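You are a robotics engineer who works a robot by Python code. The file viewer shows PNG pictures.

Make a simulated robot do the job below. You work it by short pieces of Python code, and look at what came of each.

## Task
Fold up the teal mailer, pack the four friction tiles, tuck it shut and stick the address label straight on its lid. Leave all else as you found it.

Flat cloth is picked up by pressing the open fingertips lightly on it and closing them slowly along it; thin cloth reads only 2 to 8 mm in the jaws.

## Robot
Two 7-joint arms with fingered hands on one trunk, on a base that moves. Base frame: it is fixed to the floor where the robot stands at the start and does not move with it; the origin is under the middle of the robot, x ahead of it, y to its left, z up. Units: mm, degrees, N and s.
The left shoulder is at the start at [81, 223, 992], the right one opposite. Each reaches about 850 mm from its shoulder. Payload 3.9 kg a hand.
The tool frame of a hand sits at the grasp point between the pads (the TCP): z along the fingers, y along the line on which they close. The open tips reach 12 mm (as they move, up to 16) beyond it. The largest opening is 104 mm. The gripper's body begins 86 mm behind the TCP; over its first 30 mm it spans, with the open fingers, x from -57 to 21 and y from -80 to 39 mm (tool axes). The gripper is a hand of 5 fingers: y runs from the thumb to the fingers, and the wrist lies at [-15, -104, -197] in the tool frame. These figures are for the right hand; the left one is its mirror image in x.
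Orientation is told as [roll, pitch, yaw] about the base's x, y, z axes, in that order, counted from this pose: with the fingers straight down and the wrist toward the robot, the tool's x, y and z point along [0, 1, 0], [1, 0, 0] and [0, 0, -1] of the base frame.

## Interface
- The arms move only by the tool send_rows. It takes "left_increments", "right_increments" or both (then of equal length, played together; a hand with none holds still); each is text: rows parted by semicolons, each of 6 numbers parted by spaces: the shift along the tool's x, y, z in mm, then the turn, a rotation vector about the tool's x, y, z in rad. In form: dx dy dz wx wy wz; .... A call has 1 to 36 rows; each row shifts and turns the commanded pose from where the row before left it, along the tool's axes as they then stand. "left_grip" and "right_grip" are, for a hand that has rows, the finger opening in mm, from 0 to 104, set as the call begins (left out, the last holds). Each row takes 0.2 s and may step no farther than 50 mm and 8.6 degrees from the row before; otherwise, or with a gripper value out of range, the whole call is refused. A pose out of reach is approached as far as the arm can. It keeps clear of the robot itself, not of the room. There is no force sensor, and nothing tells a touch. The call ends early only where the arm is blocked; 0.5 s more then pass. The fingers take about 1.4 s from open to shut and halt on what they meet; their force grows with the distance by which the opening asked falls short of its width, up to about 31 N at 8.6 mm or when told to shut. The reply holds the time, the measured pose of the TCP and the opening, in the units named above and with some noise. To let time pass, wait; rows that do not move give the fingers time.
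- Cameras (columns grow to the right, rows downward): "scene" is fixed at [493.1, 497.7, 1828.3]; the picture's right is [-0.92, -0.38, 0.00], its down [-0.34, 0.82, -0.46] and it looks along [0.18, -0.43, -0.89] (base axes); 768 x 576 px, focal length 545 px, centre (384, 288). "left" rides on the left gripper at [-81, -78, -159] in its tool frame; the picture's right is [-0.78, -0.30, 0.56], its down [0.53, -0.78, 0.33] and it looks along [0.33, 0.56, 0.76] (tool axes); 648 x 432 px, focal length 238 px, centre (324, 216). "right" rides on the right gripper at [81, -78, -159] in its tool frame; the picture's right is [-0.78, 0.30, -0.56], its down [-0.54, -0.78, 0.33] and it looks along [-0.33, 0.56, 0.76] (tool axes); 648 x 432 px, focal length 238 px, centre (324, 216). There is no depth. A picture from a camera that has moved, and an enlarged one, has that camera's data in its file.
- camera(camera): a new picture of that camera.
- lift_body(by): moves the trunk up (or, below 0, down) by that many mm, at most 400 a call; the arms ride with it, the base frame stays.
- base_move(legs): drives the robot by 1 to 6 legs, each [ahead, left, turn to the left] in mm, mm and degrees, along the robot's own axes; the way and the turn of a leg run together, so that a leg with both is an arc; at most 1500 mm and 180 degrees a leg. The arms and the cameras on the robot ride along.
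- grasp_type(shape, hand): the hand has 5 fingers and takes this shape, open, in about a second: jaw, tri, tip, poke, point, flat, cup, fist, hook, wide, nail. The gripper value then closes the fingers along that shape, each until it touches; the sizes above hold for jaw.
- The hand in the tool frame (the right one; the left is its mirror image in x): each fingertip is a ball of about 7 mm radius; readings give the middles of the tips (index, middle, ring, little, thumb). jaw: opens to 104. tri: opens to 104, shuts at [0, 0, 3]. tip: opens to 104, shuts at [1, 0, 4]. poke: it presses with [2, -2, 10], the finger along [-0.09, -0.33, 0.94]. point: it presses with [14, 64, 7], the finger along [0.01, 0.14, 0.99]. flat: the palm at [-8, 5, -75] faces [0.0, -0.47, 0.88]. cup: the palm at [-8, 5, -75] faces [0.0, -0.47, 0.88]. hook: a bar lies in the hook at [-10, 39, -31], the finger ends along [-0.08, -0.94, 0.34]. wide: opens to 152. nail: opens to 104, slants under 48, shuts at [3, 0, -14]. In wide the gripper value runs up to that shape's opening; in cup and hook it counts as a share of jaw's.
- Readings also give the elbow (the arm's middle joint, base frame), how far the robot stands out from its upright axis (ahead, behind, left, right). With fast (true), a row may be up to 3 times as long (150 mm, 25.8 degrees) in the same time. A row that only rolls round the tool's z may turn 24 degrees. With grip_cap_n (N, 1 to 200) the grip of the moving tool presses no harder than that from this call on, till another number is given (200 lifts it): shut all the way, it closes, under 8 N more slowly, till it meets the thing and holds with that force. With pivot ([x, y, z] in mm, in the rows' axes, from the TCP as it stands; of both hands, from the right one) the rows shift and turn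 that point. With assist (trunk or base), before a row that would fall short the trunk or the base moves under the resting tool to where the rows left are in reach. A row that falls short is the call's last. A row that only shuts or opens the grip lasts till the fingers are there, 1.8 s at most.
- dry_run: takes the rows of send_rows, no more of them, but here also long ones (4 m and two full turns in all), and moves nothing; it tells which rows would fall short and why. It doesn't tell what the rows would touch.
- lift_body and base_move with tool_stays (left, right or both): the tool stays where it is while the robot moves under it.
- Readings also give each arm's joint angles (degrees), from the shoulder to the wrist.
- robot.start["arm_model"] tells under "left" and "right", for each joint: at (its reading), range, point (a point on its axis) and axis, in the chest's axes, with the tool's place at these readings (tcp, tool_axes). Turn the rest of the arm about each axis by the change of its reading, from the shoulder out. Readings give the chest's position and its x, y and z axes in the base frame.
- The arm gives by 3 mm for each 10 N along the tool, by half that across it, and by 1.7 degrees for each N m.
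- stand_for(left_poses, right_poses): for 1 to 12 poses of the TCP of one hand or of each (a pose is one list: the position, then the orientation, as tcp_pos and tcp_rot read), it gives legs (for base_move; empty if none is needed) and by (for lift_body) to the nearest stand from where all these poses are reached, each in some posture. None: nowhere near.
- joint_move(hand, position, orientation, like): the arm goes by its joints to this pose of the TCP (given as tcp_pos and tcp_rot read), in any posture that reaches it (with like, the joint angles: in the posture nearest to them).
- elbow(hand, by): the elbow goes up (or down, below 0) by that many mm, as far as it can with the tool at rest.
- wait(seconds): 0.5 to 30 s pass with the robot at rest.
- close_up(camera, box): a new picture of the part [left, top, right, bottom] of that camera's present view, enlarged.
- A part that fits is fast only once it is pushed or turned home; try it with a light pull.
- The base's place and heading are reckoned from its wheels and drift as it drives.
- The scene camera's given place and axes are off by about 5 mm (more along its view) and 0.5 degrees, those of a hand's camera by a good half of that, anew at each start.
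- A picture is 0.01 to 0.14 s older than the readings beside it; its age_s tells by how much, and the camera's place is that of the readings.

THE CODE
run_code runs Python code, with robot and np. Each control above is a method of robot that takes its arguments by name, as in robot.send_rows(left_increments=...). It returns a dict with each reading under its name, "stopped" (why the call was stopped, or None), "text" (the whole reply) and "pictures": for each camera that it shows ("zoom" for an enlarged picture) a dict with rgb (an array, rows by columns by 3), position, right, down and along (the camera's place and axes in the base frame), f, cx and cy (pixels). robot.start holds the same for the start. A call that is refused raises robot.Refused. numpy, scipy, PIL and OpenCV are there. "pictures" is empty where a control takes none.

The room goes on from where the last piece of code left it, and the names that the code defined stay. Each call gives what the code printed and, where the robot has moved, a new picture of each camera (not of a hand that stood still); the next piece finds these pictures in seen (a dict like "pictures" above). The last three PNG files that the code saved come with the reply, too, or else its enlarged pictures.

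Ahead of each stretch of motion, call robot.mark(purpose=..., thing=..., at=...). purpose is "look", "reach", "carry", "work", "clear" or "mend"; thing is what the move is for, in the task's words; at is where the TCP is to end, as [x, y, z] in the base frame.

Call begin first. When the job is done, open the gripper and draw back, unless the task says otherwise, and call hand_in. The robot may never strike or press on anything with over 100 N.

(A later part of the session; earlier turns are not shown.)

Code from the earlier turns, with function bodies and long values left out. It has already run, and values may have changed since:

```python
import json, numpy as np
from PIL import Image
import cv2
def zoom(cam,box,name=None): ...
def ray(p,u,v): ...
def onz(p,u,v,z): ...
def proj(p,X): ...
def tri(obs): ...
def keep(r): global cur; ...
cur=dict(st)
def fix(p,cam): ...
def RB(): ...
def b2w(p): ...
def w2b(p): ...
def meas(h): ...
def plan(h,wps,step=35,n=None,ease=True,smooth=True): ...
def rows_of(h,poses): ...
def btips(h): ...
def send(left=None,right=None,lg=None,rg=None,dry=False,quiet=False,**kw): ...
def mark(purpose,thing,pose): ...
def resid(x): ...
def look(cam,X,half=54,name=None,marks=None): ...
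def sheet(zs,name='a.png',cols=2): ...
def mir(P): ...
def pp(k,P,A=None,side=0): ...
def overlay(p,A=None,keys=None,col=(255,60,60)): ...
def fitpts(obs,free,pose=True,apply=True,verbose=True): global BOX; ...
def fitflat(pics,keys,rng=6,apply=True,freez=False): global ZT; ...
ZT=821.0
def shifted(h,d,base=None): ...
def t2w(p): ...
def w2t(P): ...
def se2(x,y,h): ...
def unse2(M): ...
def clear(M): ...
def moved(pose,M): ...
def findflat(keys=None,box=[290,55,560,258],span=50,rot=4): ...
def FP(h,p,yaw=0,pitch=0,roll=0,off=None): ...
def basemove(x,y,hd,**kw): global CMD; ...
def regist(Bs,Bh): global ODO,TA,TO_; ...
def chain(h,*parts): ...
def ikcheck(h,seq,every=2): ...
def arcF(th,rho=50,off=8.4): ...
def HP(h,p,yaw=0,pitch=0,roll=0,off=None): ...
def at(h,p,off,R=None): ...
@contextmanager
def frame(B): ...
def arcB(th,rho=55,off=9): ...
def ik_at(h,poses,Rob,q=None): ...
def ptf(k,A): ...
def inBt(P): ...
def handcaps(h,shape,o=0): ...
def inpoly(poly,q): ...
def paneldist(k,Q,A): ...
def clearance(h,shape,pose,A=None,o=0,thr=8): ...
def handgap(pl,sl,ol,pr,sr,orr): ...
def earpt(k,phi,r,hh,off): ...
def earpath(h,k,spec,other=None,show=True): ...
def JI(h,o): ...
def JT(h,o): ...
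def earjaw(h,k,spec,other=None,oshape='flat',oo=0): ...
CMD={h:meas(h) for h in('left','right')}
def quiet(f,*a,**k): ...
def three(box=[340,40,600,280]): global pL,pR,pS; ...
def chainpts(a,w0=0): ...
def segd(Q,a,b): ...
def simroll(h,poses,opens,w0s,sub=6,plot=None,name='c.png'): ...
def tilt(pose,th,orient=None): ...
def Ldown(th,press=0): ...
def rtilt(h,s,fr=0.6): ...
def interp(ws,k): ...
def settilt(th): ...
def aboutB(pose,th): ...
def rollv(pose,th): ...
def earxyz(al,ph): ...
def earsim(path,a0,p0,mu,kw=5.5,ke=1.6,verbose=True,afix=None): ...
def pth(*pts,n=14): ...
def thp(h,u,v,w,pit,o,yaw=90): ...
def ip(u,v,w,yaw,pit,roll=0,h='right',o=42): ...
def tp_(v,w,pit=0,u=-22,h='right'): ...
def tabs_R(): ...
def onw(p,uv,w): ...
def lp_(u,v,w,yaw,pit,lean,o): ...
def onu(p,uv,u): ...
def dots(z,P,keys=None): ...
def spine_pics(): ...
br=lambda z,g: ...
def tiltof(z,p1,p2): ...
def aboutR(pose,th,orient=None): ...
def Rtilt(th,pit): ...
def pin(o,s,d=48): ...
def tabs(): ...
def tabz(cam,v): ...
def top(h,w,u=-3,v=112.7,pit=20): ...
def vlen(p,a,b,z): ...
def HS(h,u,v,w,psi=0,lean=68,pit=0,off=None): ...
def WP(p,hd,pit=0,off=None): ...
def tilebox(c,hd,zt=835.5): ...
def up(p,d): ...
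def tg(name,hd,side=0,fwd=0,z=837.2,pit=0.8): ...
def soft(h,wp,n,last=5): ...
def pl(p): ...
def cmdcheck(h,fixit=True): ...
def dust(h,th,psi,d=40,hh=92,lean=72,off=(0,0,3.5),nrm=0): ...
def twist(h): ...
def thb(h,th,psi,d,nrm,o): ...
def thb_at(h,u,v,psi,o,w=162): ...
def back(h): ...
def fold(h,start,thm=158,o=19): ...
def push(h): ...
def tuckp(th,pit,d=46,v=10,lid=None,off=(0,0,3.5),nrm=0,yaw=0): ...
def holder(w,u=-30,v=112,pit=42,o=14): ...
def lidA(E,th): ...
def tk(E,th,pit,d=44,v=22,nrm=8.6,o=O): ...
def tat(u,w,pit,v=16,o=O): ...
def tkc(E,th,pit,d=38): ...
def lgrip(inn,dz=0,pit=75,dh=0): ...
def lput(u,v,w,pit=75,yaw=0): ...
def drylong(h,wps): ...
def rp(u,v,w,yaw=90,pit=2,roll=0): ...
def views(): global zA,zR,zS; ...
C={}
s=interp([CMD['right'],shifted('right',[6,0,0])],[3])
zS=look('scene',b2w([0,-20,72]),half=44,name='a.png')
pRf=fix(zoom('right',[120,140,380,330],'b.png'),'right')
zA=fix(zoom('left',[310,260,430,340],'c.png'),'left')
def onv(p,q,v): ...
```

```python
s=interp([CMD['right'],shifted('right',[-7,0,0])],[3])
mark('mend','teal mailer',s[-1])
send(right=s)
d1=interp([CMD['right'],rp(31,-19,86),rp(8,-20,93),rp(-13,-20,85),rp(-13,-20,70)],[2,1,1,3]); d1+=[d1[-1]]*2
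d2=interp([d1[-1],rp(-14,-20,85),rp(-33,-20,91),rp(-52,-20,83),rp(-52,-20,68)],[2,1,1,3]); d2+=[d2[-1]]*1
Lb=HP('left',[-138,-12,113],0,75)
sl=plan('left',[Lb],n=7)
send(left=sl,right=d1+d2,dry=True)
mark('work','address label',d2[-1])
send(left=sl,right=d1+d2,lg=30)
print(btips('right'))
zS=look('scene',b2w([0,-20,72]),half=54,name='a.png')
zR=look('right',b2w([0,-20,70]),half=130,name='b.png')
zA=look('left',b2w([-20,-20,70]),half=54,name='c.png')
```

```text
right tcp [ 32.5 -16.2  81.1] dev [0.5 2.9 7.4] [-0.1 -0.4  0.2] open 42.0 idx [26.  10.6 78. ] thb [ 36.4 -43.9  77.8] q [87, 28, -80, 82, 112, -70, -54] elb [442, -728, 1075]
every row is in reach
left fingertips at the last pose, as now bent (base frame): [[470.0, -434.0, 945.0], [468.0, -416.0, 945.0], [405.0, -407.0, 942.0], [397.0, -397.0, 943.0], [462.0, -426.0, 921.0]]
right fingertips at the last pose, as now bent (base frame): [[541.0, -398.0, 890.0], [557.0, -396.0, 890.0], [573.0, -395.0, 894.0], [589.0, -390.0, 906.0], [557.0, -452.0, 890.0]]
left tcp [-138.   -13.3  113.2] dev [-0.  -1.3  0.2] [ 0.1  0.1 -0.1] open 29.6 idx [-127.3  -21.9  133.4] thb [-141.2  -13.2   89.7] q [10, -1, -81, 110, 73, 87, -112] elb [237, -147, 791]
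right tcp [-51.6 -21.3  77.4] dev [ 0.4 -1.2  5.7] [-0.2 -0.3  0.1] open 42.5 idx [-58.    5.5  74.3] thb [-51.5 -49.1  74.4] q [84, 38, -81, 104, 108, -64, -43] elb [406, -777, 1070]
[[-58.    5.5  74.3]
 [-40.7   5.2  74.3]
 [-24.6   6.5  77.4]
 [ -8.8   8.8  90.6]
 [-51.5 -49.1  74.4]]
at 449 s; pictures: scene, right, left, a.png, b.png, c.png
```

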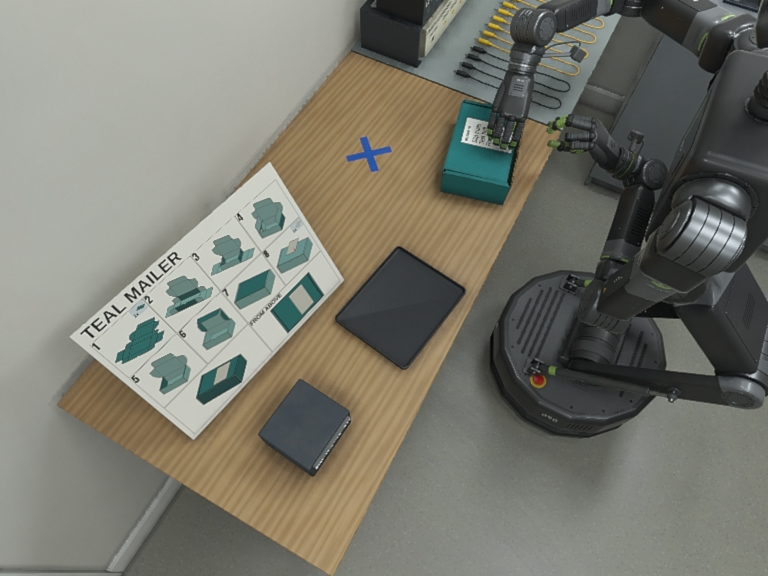

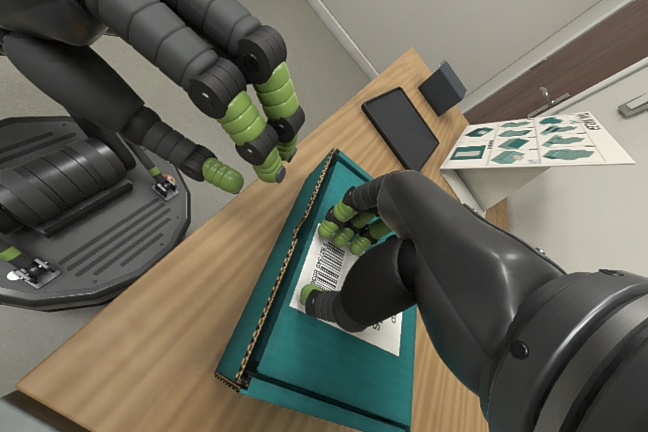

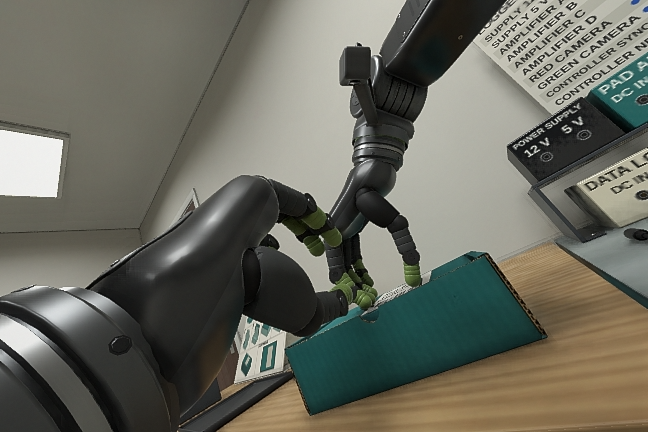

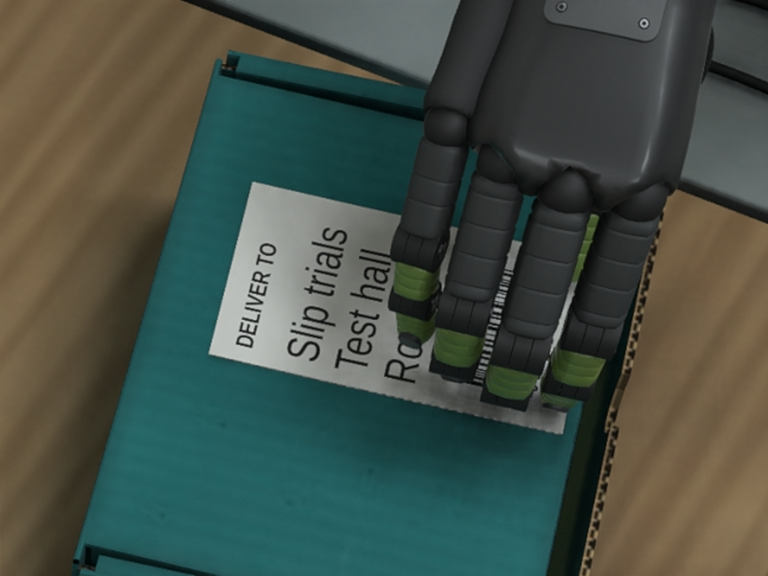

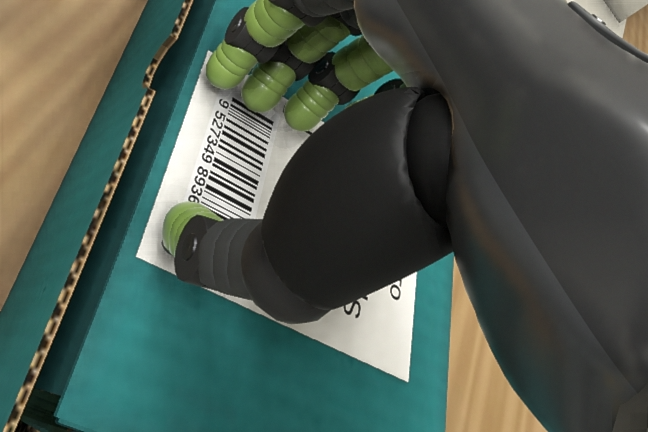

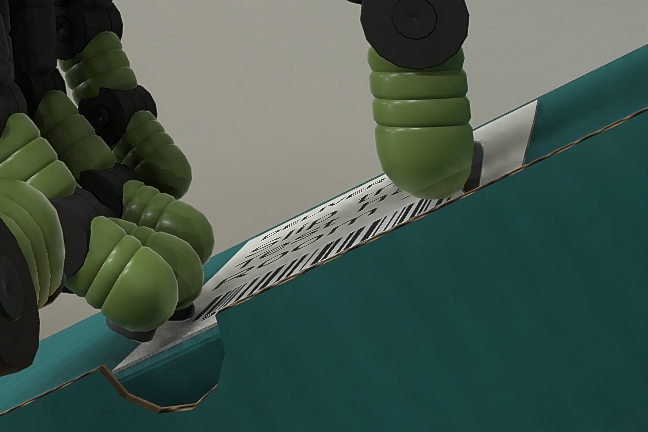

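```python
Re=rp(45,-105,185)
s=plan('right',[rp(-50,-24,105),Re],n=9)
mark('clear','teal mailer',Re)
send(right=s)
zS=look('scene',b2w([0,0,55]),half=80,name='a.png')
zR=look('right',b2w([0,0,60]),half=120,name='b.png')
zA=look('left',b2w([-40,0,50]),half=150,name='c.png')
```

```text
right tcp [  47.2 -106.1  188.2] dev [ 2.2 -0.9 -0.5] [0.3 0.1 0.2] open 40.4 idx [ 40.7 -79.3 185.4] thb [  47.4 -134.3  185.2] q [96, 32, -74, 72, 120, -86, -59] elb [429, -748, 1124]
at 452 s; pictures: scene, right, a.png, b.png, c.png
```

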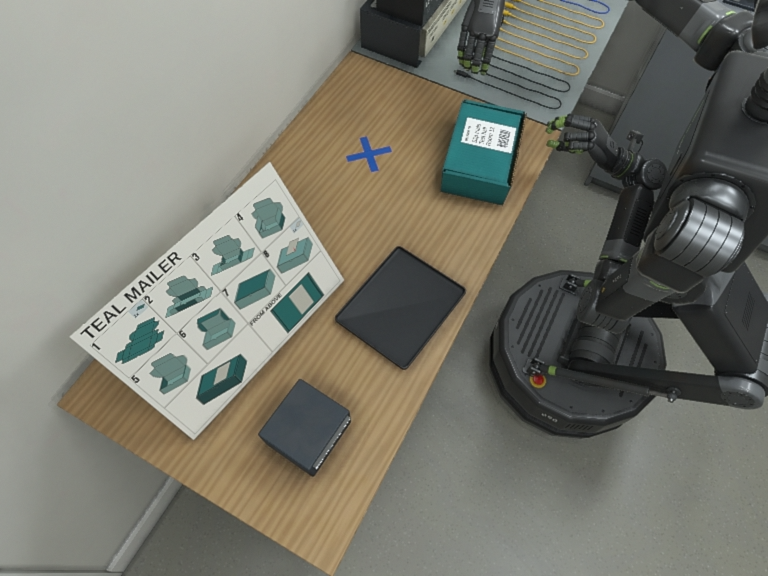

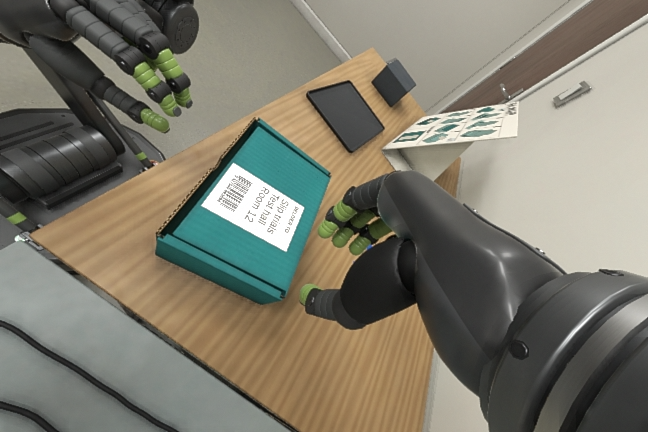

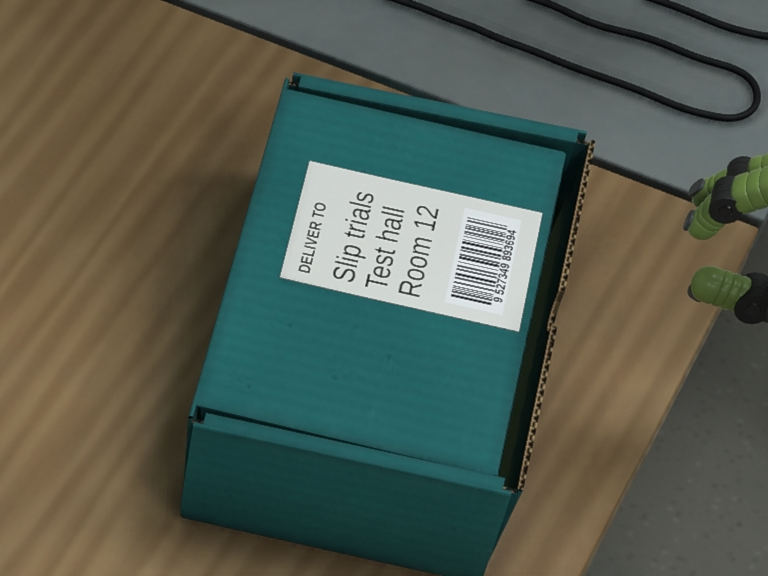

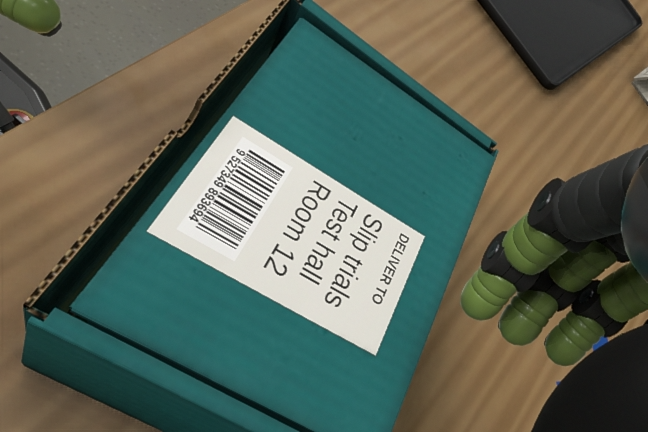

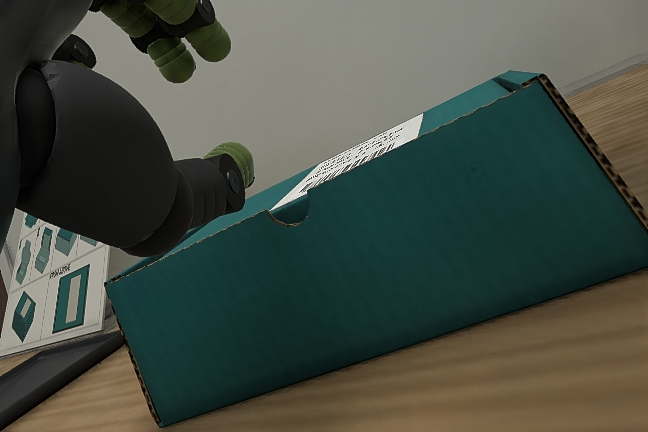

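```python
sq=[(310,161),(280,277),(519,331),(542,212)]; rq=[(376,355),(425,236),(233,116),(147,231)]
Lq=[]
for a,b in zip(sq,rq):
    X,e=tri([(zS,*a),(zR,*b)]); Lq.append(w2b(X)); print(w2b(X).round(1),e)
# homography-free check: all in the scene picture on the lid's plane
def onlid(p,q):
    w=68
    for _ in range(4):
        X=w2b(onz(p,*q,ZT+w)); w=66+(X[0]+66)*(4/139)
    return X
L=np.array([onlid(zS,q) for q in sq]); D=np.array([onlid(zS,q) for q in [(287,88),(193,408),(499,474),(565,153)]])
ang=lambda a,b: np.degrees(np.arctan2(*(b-a)[[1,0]]))
print(L.round(1),D.round(1))
print('label',[round(x,2) for x in (ang(L[0],L[1])-90,ang(L[3],L[2])-90,ang(L[2],L[1]),ang(L[3],L[0]))],'lid',[round(x,2) for x in (ang(D[0],D[1])-90,ang(D[3],D[2])-90,ang(D[3],D[0]))])
for nm,a,b in (('lid FR',(565,153),(72,309)),('lid FL',(499,474),(302,19)),('F top R',(592,142),(26,305)),('back top L',(190,417),(496,152))):
    X,e=tri([(zS,*a),(zR,*b)]); print(nm,w2b(X).round(1),e)
z1=look('scene',b2w([70,-105,62]),half=24); z2=look('scene',b2w([-72,-105,62]),half=24); z3=look('scene',b2w([70,108,45]),half=32); z4=look('scene',b2w([-72,108,45]),half=32)
Image.fromarray(np.vstack([np.hstack([z1['rgb'],z2['rgb']]),np.hstack([z3['rgb'],z4['rgb']])])).save('a.png')
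z5=look('right',b2w([60,-108,50]),half=54); z6=look('right',b2w([-65,-108,50]),half=54)
Image.fromarray(np.hstack([z6['rgb'],z5['rgb']])).save('b.png')
```

```text
[ 51.2 -57.   69.8] [0.3 0.3]
[50.3 19.4 69.9] [0.2 0.2]
[-64.   17.5  64.9] [0.5 0.5]
[-62.7 -58.9  65. ] [0.2 0.2]
[[ 51.  -57.4  69.4]
 [ 50.5  18.8  69.4]
 [-63.4  18.6  66.1]
 [-62.5 -57.8  66.1]] [[  71.1 -101.4   69.9]
 [  73.3  107.    70. ]
 [ -67.7  104.1   66. ]
 [ -67.5  -99.    66. ]]
label [np.float64(0.37), np.float64(0.66), np.float64(0.09), np.float64(0.22)] lid [np.float64(-0.6), np.float64(0.06), np.float64(-1.0)]
lid FR [ -67.2 -102.    63.1] [0.4 0.4]
lid FL [-67.8 102.9  64.5] [0. 0.]
F top R [ -79.3 -109.3   66.3] [0.2 0.2]
back top L [ 72.9 110.6  67.6] [0.8 0.8]
at 452 s; pictures: a.png, b.png
```

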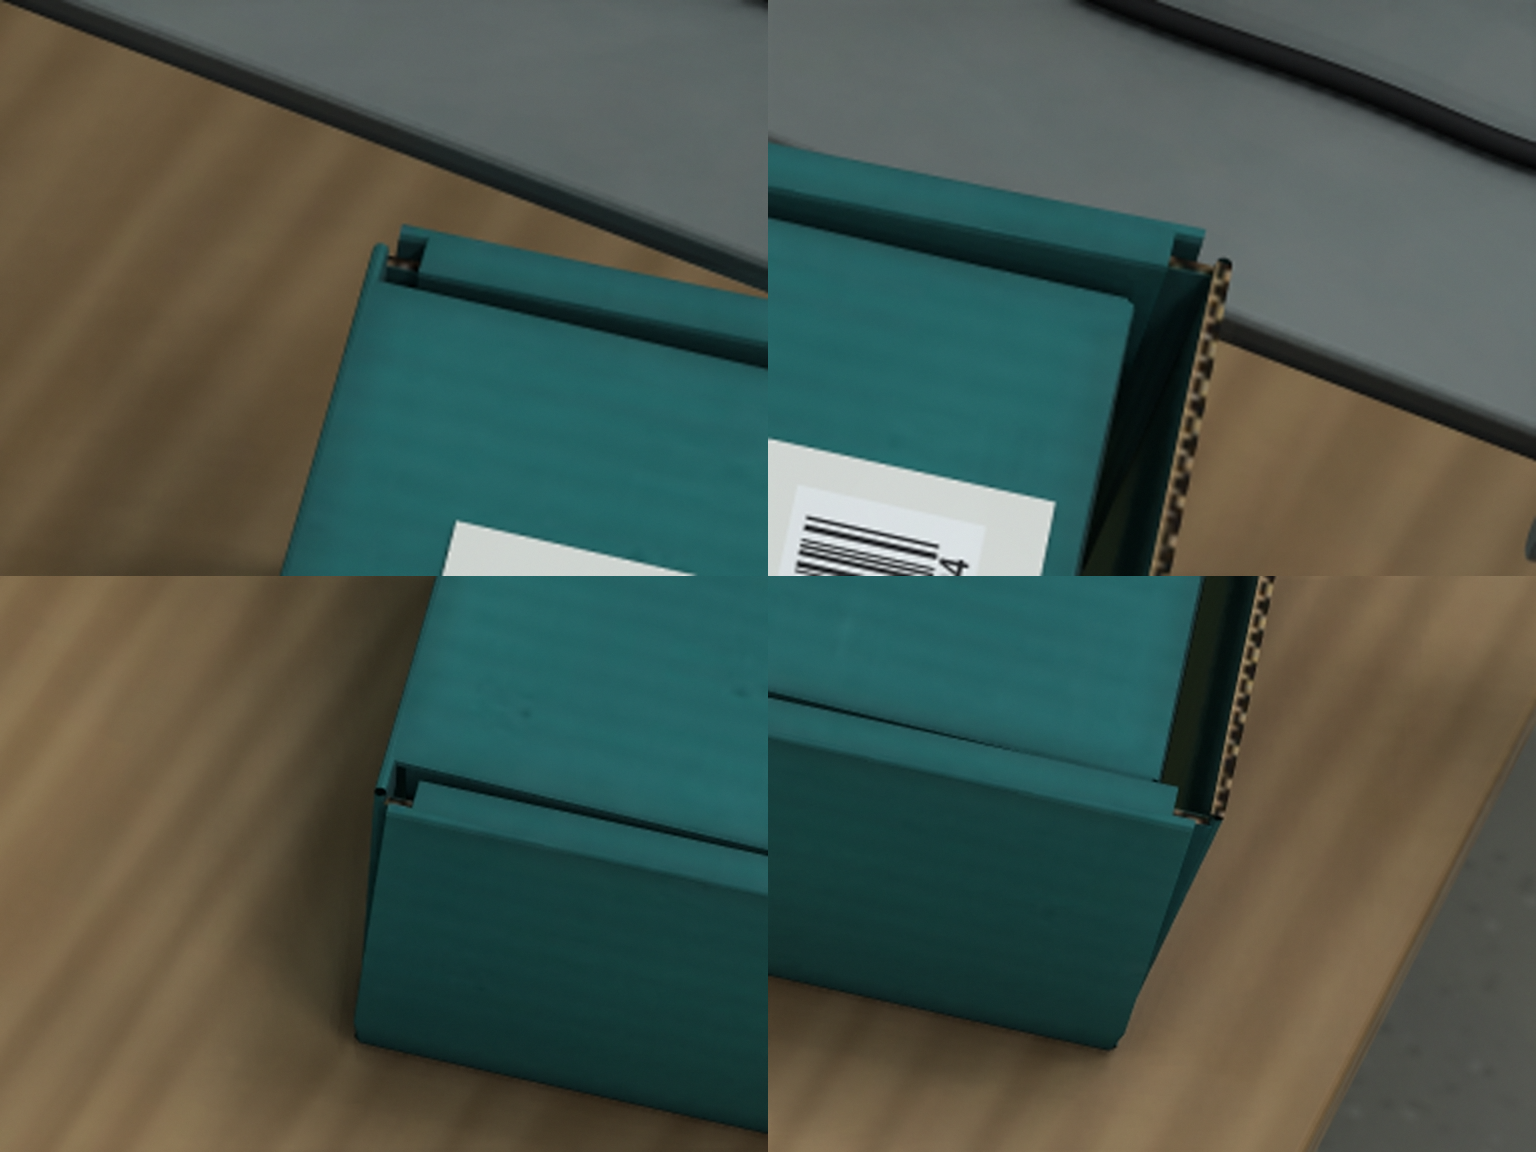

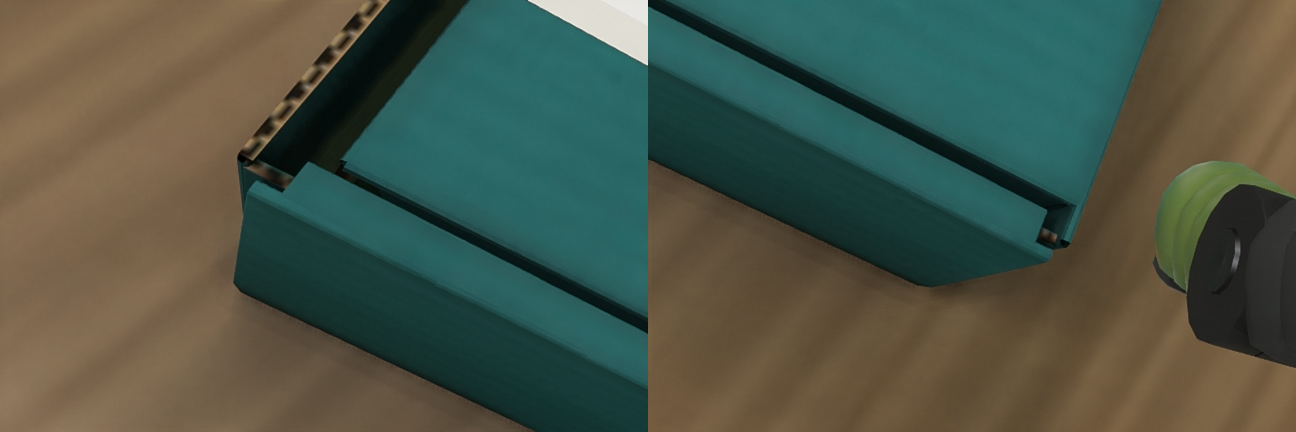

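```python
za=look('right',b2w([35,-52,69]),half=30); zb=look('right',b2w([-48,-52,66]),half=30); zc=look('right',b2w([35,12,69]),half=30); zd=look('right',b2w([-48,12,66]),half=30)
Image.fromarray(np.vstack([np.hstack([zd['rgb'],zc['rgb']]),np.hstack([zb['rgb'],za['rgb']])])).save('a.png')
ze=look('left',b2w([10,-20,69]),half=42); zf=look('left',b2w([45,-57,69]),half=18)
Image.fromarray(np.hstack([ze['rgb'],zf['rgb']])).save('b.png')
zg=look('scene',b2w([-6,-20,68]),half=40,name='c.png')
```

```text
at 452 s; pictures: a.png, b.png, c.png
```

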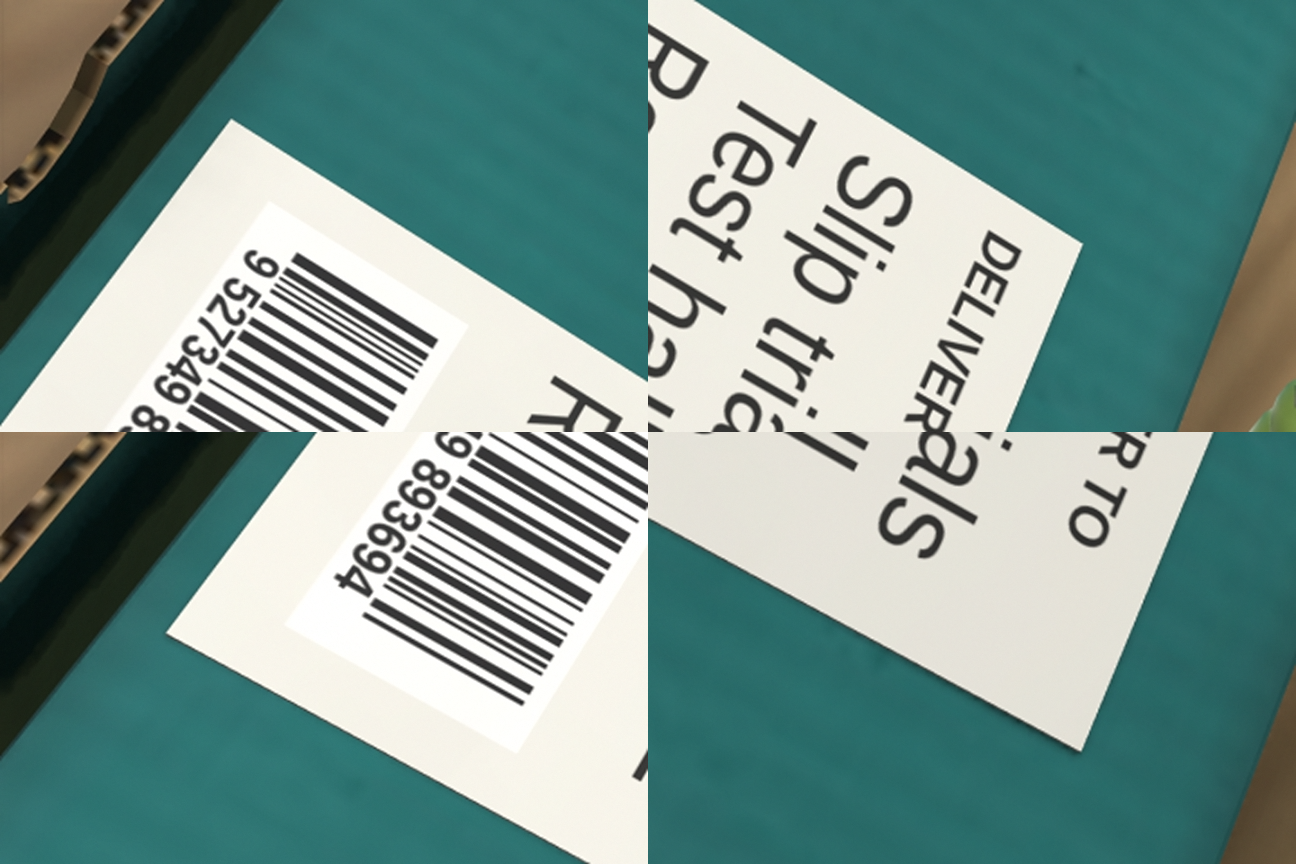

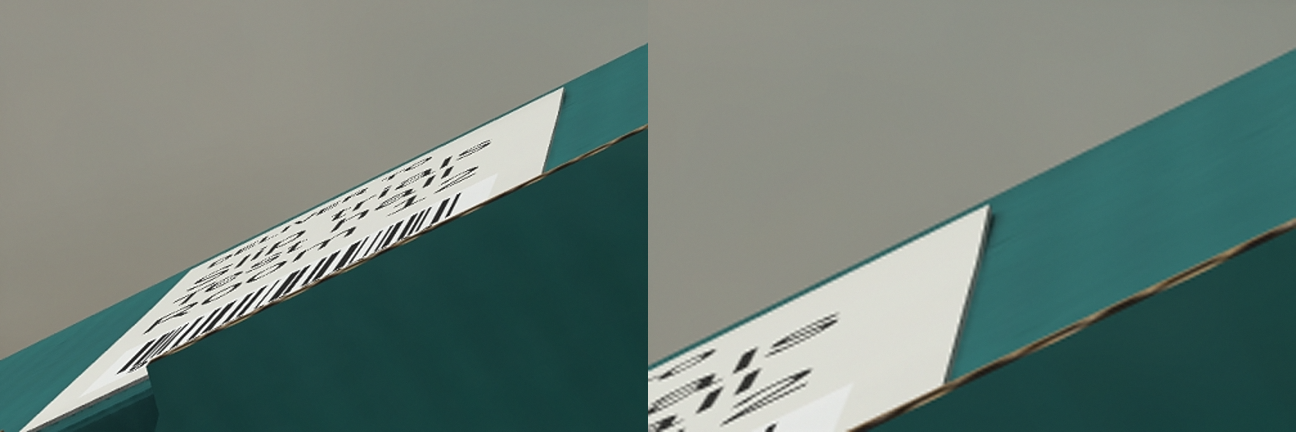

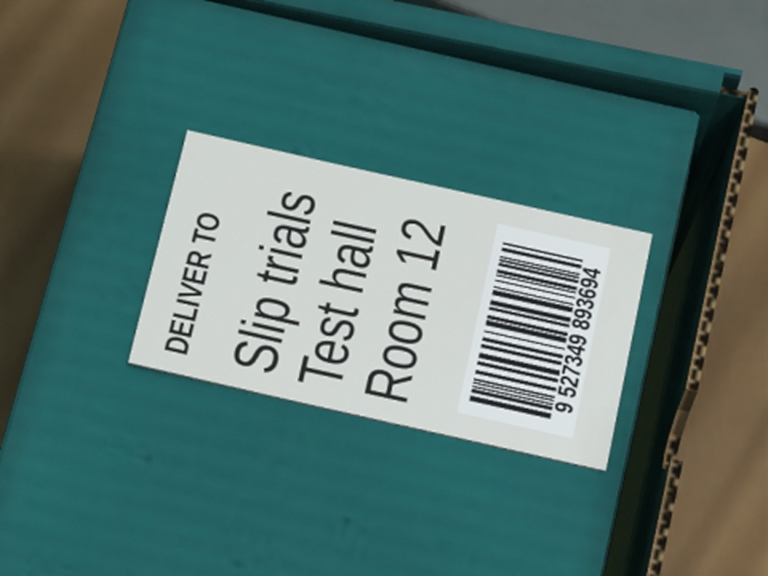

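```python
s=interp([CMD['right'],rp(33,-40,118),rp(30,-19,86),rp(30,-19,70.5)],[4,2,3]); s+=[s[-1]]*3
mark('work','address label',s[-1])
send(right=s); print(btips('right'))
zf=look('left',b2w([35,-40,69]),half=30,name='a.png')
s=plan('right',[rp(30,-23,105),Re],n=8)
mark('clear','teal mailer',Re)
send(right=s)
za=look('right',b2w([35,-52,69]),half=30); zb=look('right',b2w([-48,-52,66]),half=30); zf=look('left',b2w([45,-57,69]),half=18); ze=look('left',b2w([10,-20,69]),half=42)
Image.fromarray(np.vstack([np.hstack([ze['rgb'],zf['rgb']]),np.hstack([zb['rgb'],za['rgb']])])).save('b.png')
zS=look('scene',b2w([0,0,55]),half=80,name='c.png')
```

```text
right tcp [ 30.2 -18.9  80.3] dev [0.2 0.2 6.1] [-0.3 -0.1  0. ] open 41.0 idx [23.8  7.9 77.2] thb [ 30.4 -47.1  77.6] q [87, 28, -80, 82, 112, -70, -54] elb [440, -730, 1075]
[[ 23.8   7.9  77.2]
 [ 41.1   7.6  77.1]
 [ 57.2   8.8  80.2]
 [ 73.1  11.1  93.3]
 [ 30.4 -47.1  77.6]]
right tcp [  46.1 -107.5  188.9] dev [ 1.1 -2.3  0.2] [0.1 0.  0.2] open 40.6 idx [ 39.6 -80.7 186. ] thb [  46.3 -135.7  186. ] q [96, 32, -74, 72, 120, -86, -59] elb [428, -750, 1126]
at 456 s; pictures: scene, a.png, b.png, c.png
```

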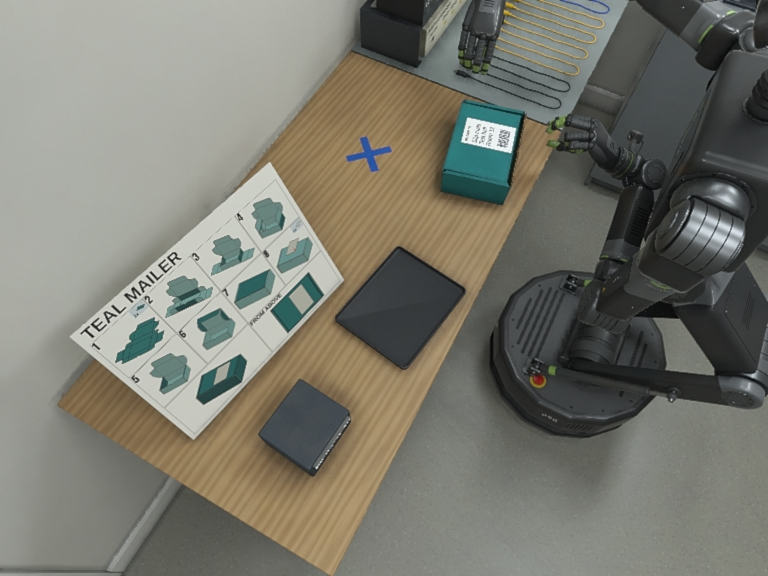

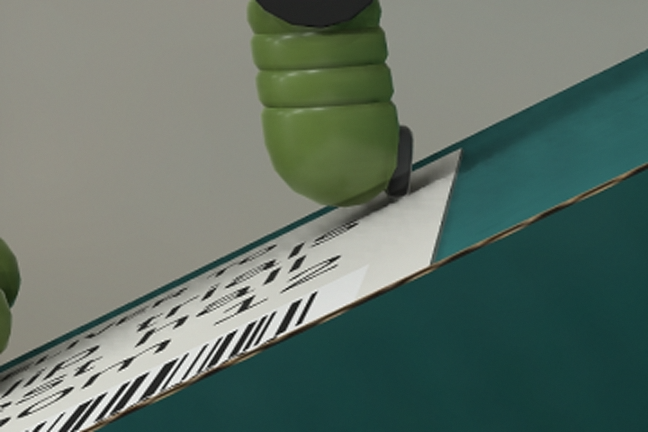

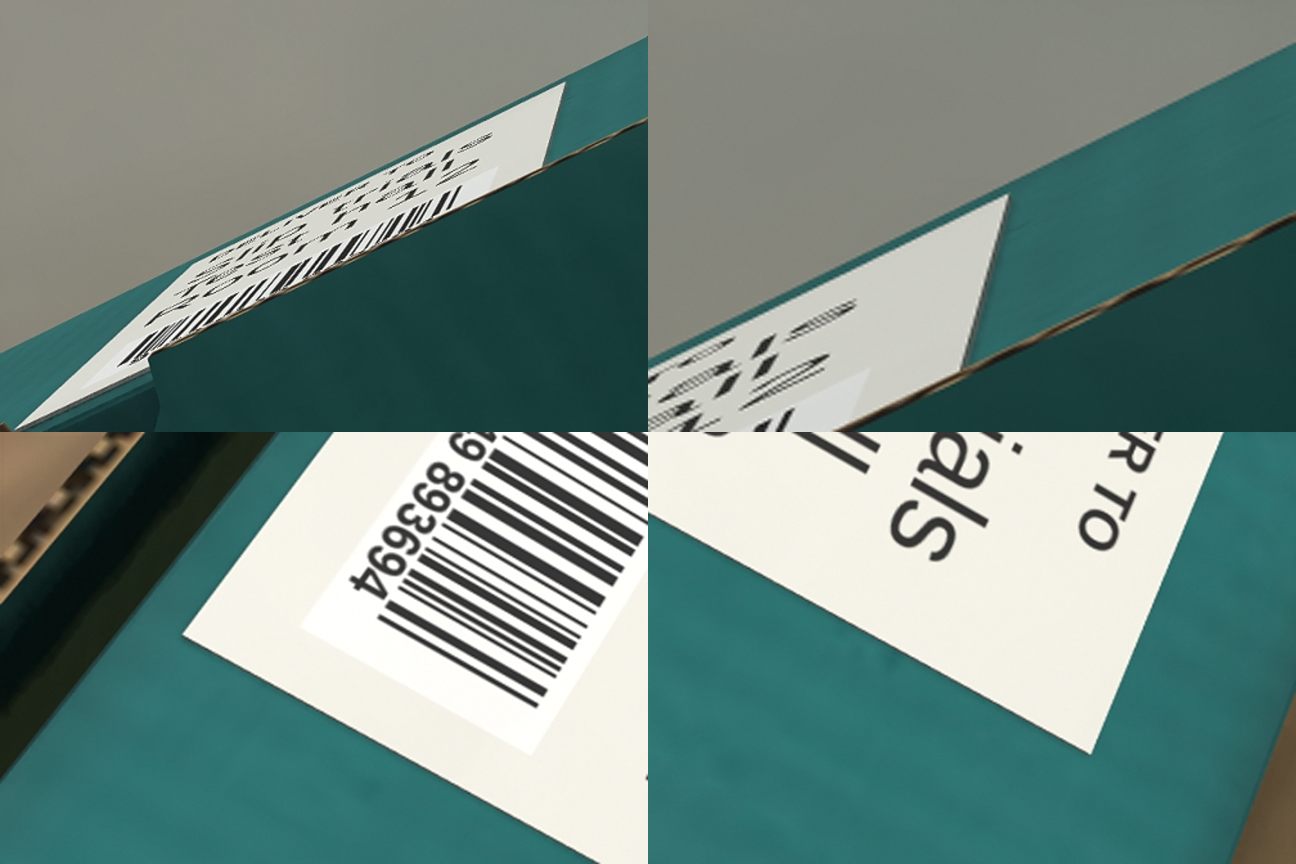

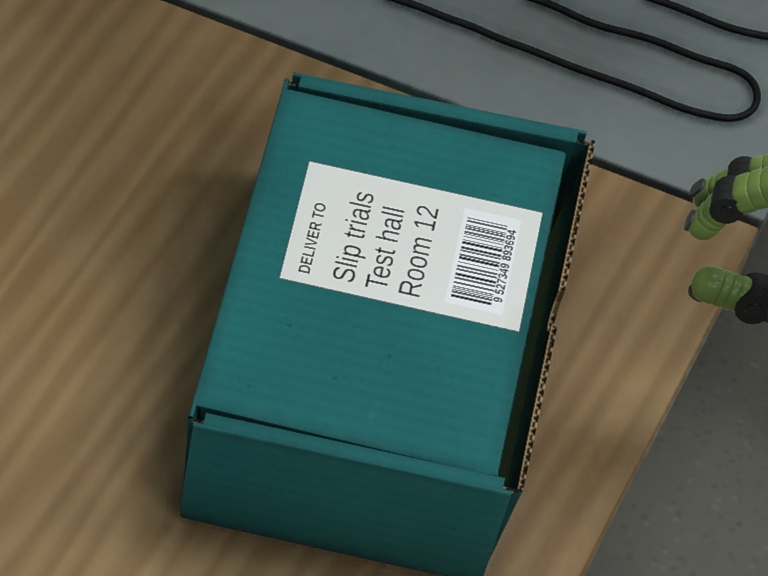

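```python
zn=look('left',b2w([-64,2,65]),half=18); zm=look('right',b2w([-6,-58,67]),half=54)
zg=look('scene',b2w([-6,10,68]),half=32)
Image.fromarray(np.hstack([zn['rgb'],zm['rgb']])).save('a.png')
Image.fromarray(cv2.resize(zg['rgb'],None,fx=1.6,fy=1.6,interpolation=cv2.INTER_CUBIC)).save('b.png')
def prof(p,v0,sg):
    out=[]
    for u in (-58,-45,-30,-15,0,15,30,45):
        w=66+(u+66)*(4.5/139)-0.5
        us=np.linspace(u-4,u+4,17); vs=v0+sg*np.arange(-3,7,0.1)
        U,V=np.meshgrid(us,vs); P=b2w(np.stack([U,V,np.full_like(U,w)],-1).reshape(-1,3)); uv=proj(p,P).reshape(*U.shape,2).astype(np.float32)
        g=cv2.remap(p['rgb'][...,1],uv[...,0]-.5,uv[...,1]-.5,cv2.INTER_LINEAR).astype(float).mean(1)
        bg=g[-15:].mean(); e=np.argmax(g<(g[:8].mean()+bg)/2)
        out.append((u,round(vs[e],1),round(np.clip(1-g[e:e+35]/bg,0,1).sum()*0.1,2)))
    return out
print(prof(zm,-58,-1)); print(prof(zg,19,1))
```

```text
[(-58, np.float64(-58.7), np.float64(0.06)), (-45, np.float64(-58.5), np.float64(0.05)), (-30, np.float64(-58.3), np.float64(0.04)), (-15, np.float64(-58.0), np.float64(0.06)), (0, np.float64(-57.8), np.float64(0.07)), (15, np.float64(-57.5), np.float64(0.06)), (30, np.float64(-57.3), np.float64(0.07)), (45, np.float64(-57.0), np.float64(0.07))]
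[(-58, np.float64(18.4), np.float64(0.1)), (-45, np.float64(18.5), np.float64(0.11)), (-30, np.float64(18.6), np.float64(0.13)), (-15, np.float64(18.7), np.float64(0.13)), (0, np.float64(18.8), np.float64(0.13)), (15, np.float64(18.9), np.float64(0.13)), (30, np.float64(19.0), np.float64(0.14)), (45, np.float64(19.1), np.float64(0.18))]
at 456 s; pictures: a.png, b.png
```

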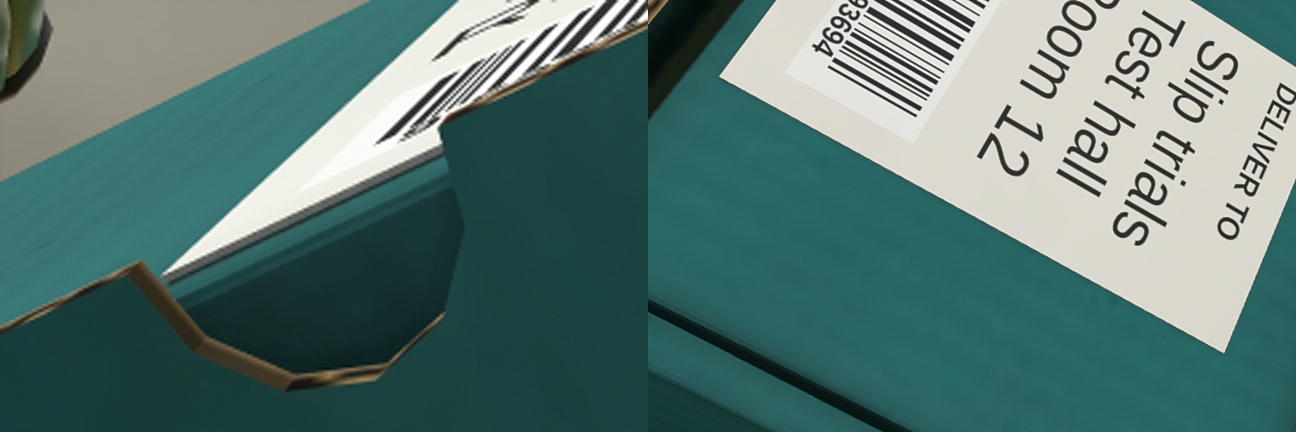

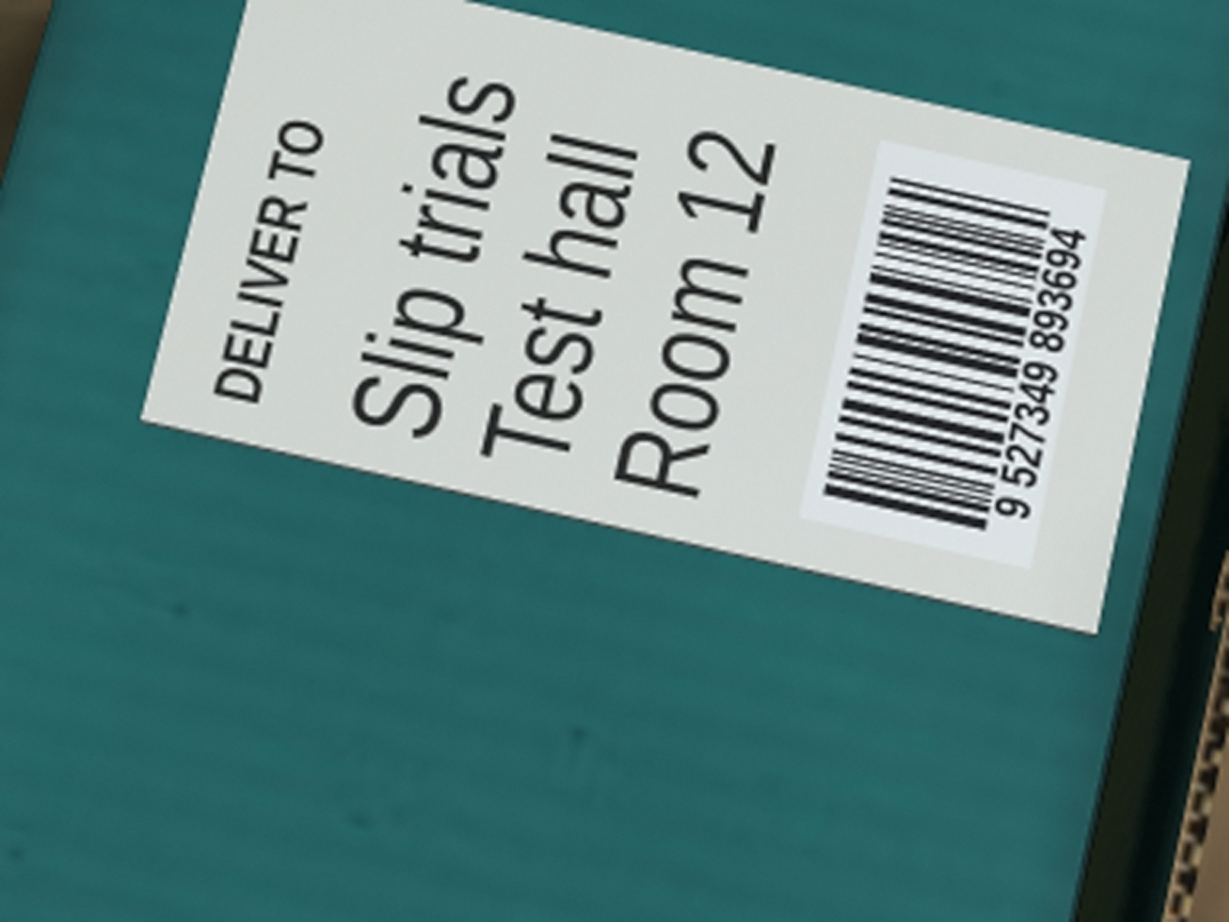

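```python
for P in ([-185,-25,135],[-180,-50,150],[-175,-20,160],[-185,-13,113]):
    print(P,robot.dry_run(left_increments=rows_of('left',plan('left',[HP('left',P,0,75)],n=5))[0])['text'].split('\n')[0])
p0=fix(robot.camera(camera='scene')['pictures']['scene'],'scene')
print(onz(p0,588,182,0).round(),onz(p0,652,205,0).round())
```

```text
[-185, -25, 135] left hand would fall short: row 4, 5 (row 4: the arm would meet the robot's body; short by 10.0 mm and 0.0 degrees; no clear posture reaches the last pose from here; it does with the base -100.0 mm ahead and 0.0 to the left; it does with the tool turned by [2.0, -15.0, 0.0] degrees about the base axes; with assist the robot looks for a place from which the rows are in reach)
[-180, -50, 150] left hand would fall short: row 3, 4, 5 (row 3: the arm would meet the robot's body; short by 7.0 mm and 0.0 degrees; the last pose is in reach with the trunk moved by 100.0 mm; with assist the robot looks for a place from which the rows are in reach)
[-175, -20, 160] left hand would fall short: row 3, 4, 5 (row 3: the arm would meet the robot's body; short by 12.0 mm and 0.0 degrees; the last pose is in reach with the trunk moved by 50.0 mm; with assist the robot looks for a place from which the rows are in reach)
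[-185, -13, 113] left hand would fall short: row 5 (row 5: the arm would meet the robot's body; short by 7.0 mm and 0.0 degrees; no clear posture reaches the last pose from here; it does with the base -100.0 mm ahead and 0.0 to the left; it does with the tool turned by [4.0, -10.0, 10.0] degrees about the base axes; with assist the robot looks for a place from which the rows are in reach)
[  224. -1186.     0.] [  -46. -1165.     0.]
at 456 s; pictures: scene
```

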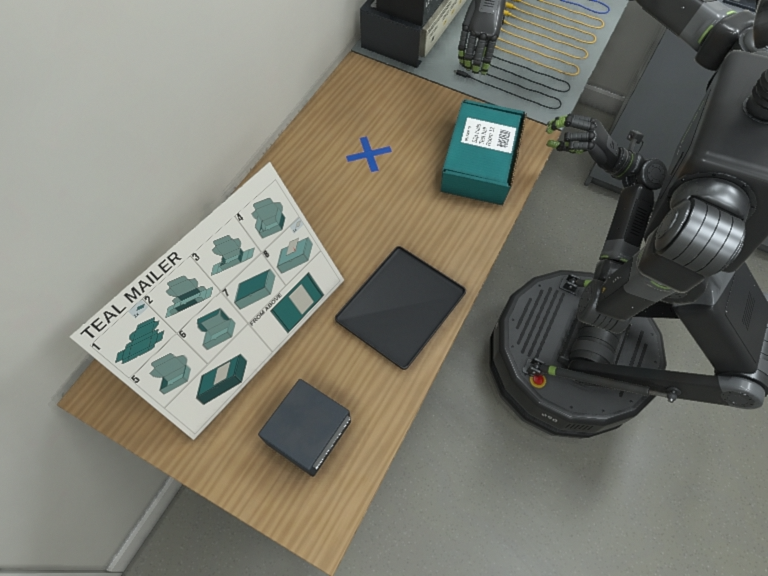

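```python
robot.mark(purpose='clear',thing='teal mailer',at=[float(round(x)) for x in meas('left')[0]+[-119,13,0]])
r=keep(robot.base_move(legs=[[-120,0,0]])); print(r['stopped'],cur['robot x, y, heading'],cur['left_opening'],cur['right_opening'])
print(btips('left'),btips('right'))
zS=look('scene',b2w([0,0,55]),half=80,name='a.png')
p1=robot.camera(camera='scene')['pictures']['scene']['rgb']; p00=robot.start['pictures']['scene']['rgb']
Image.fromarray(np.hstack([p00,p1])).save('b.png')
```

```text
None [26.7, -322.2, -5.8] 29.6 40.6
[[-244.3    4.9  133.9]
 [-245.3   22.9  134.1]
 [-310.1   38.2  121.5]
 [-317.1   48.5  122. ]
 [-258.4   13.4   90.2]] [[ -79.6  -52.2  185.8]
 [ -62.3  -52.4  185.7]
 [ -46.2  -51.1  188.8]
 [ -30.4  -48.8  201.9]
 [ -72.8 -107.2  185.8]]
at 458 s; pictures: scene, right, left, a.png, b.png
```

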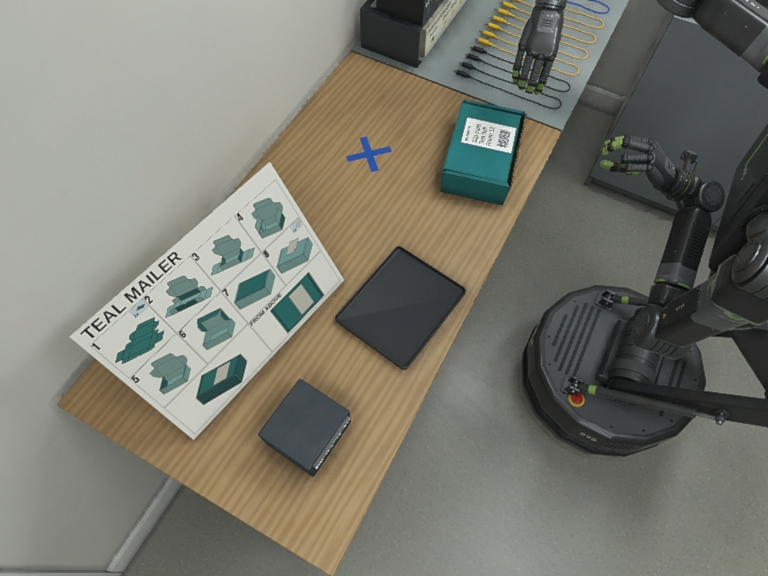

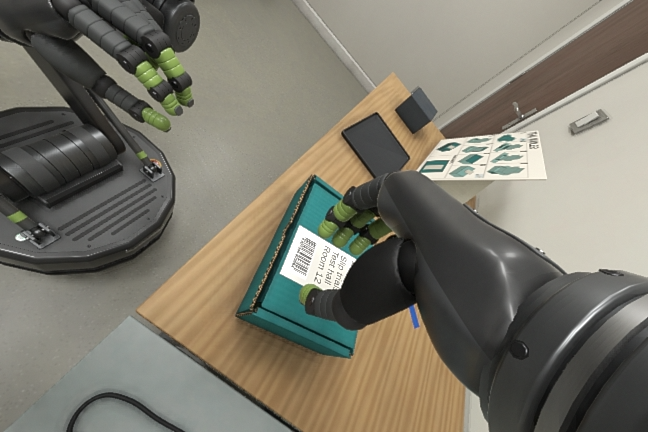

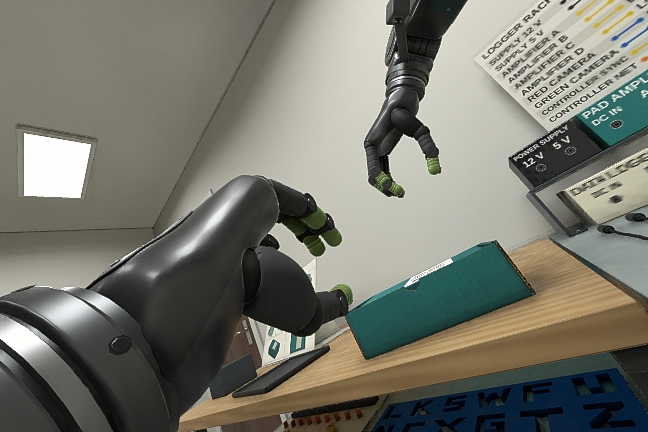

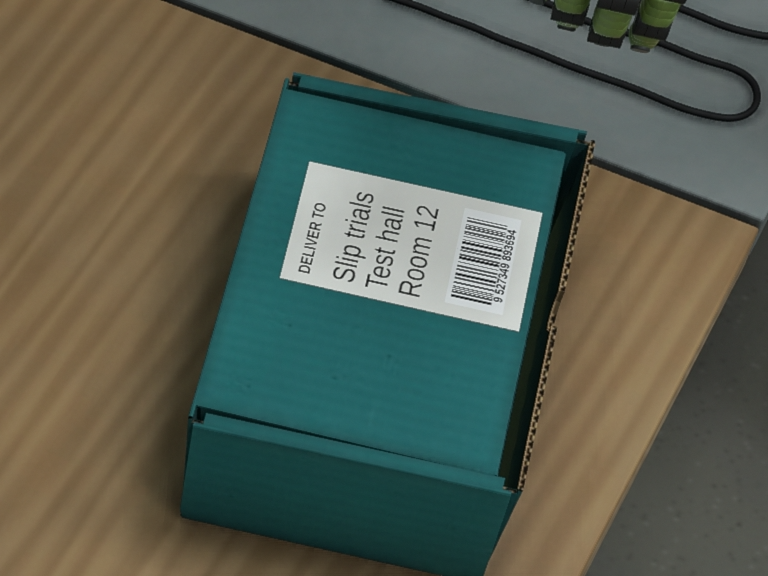

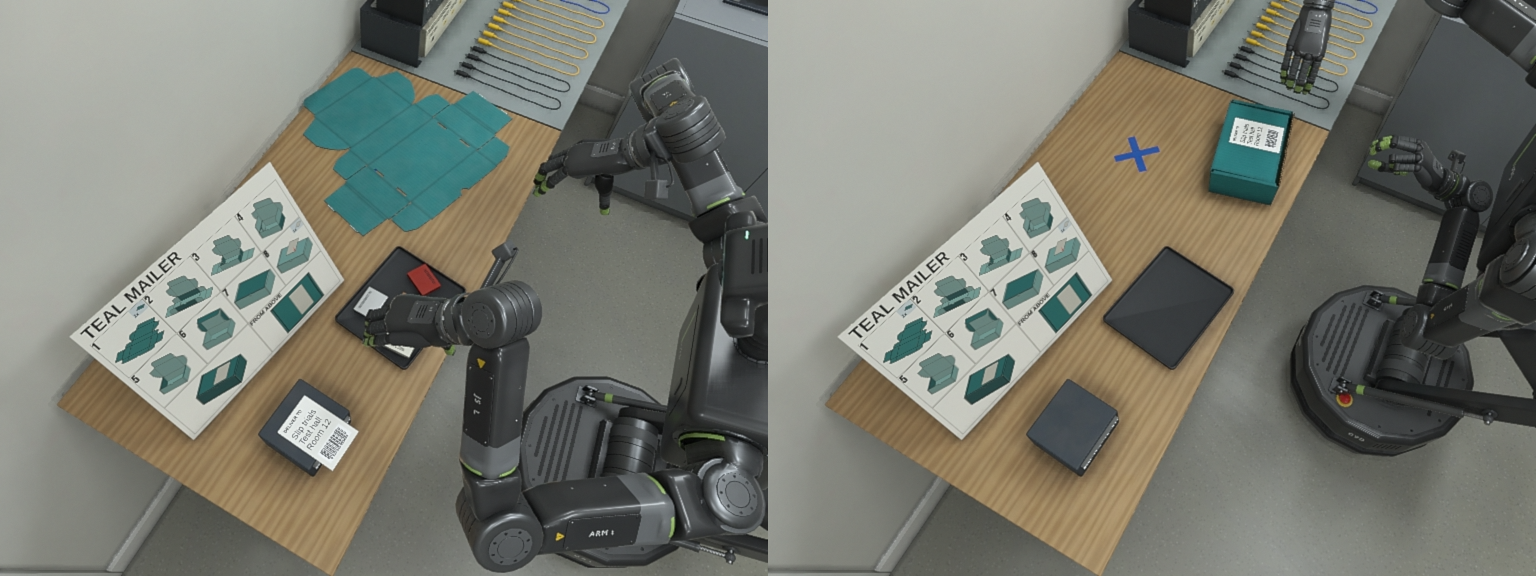

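Request:
hand_in()

```text
Handed in.
```

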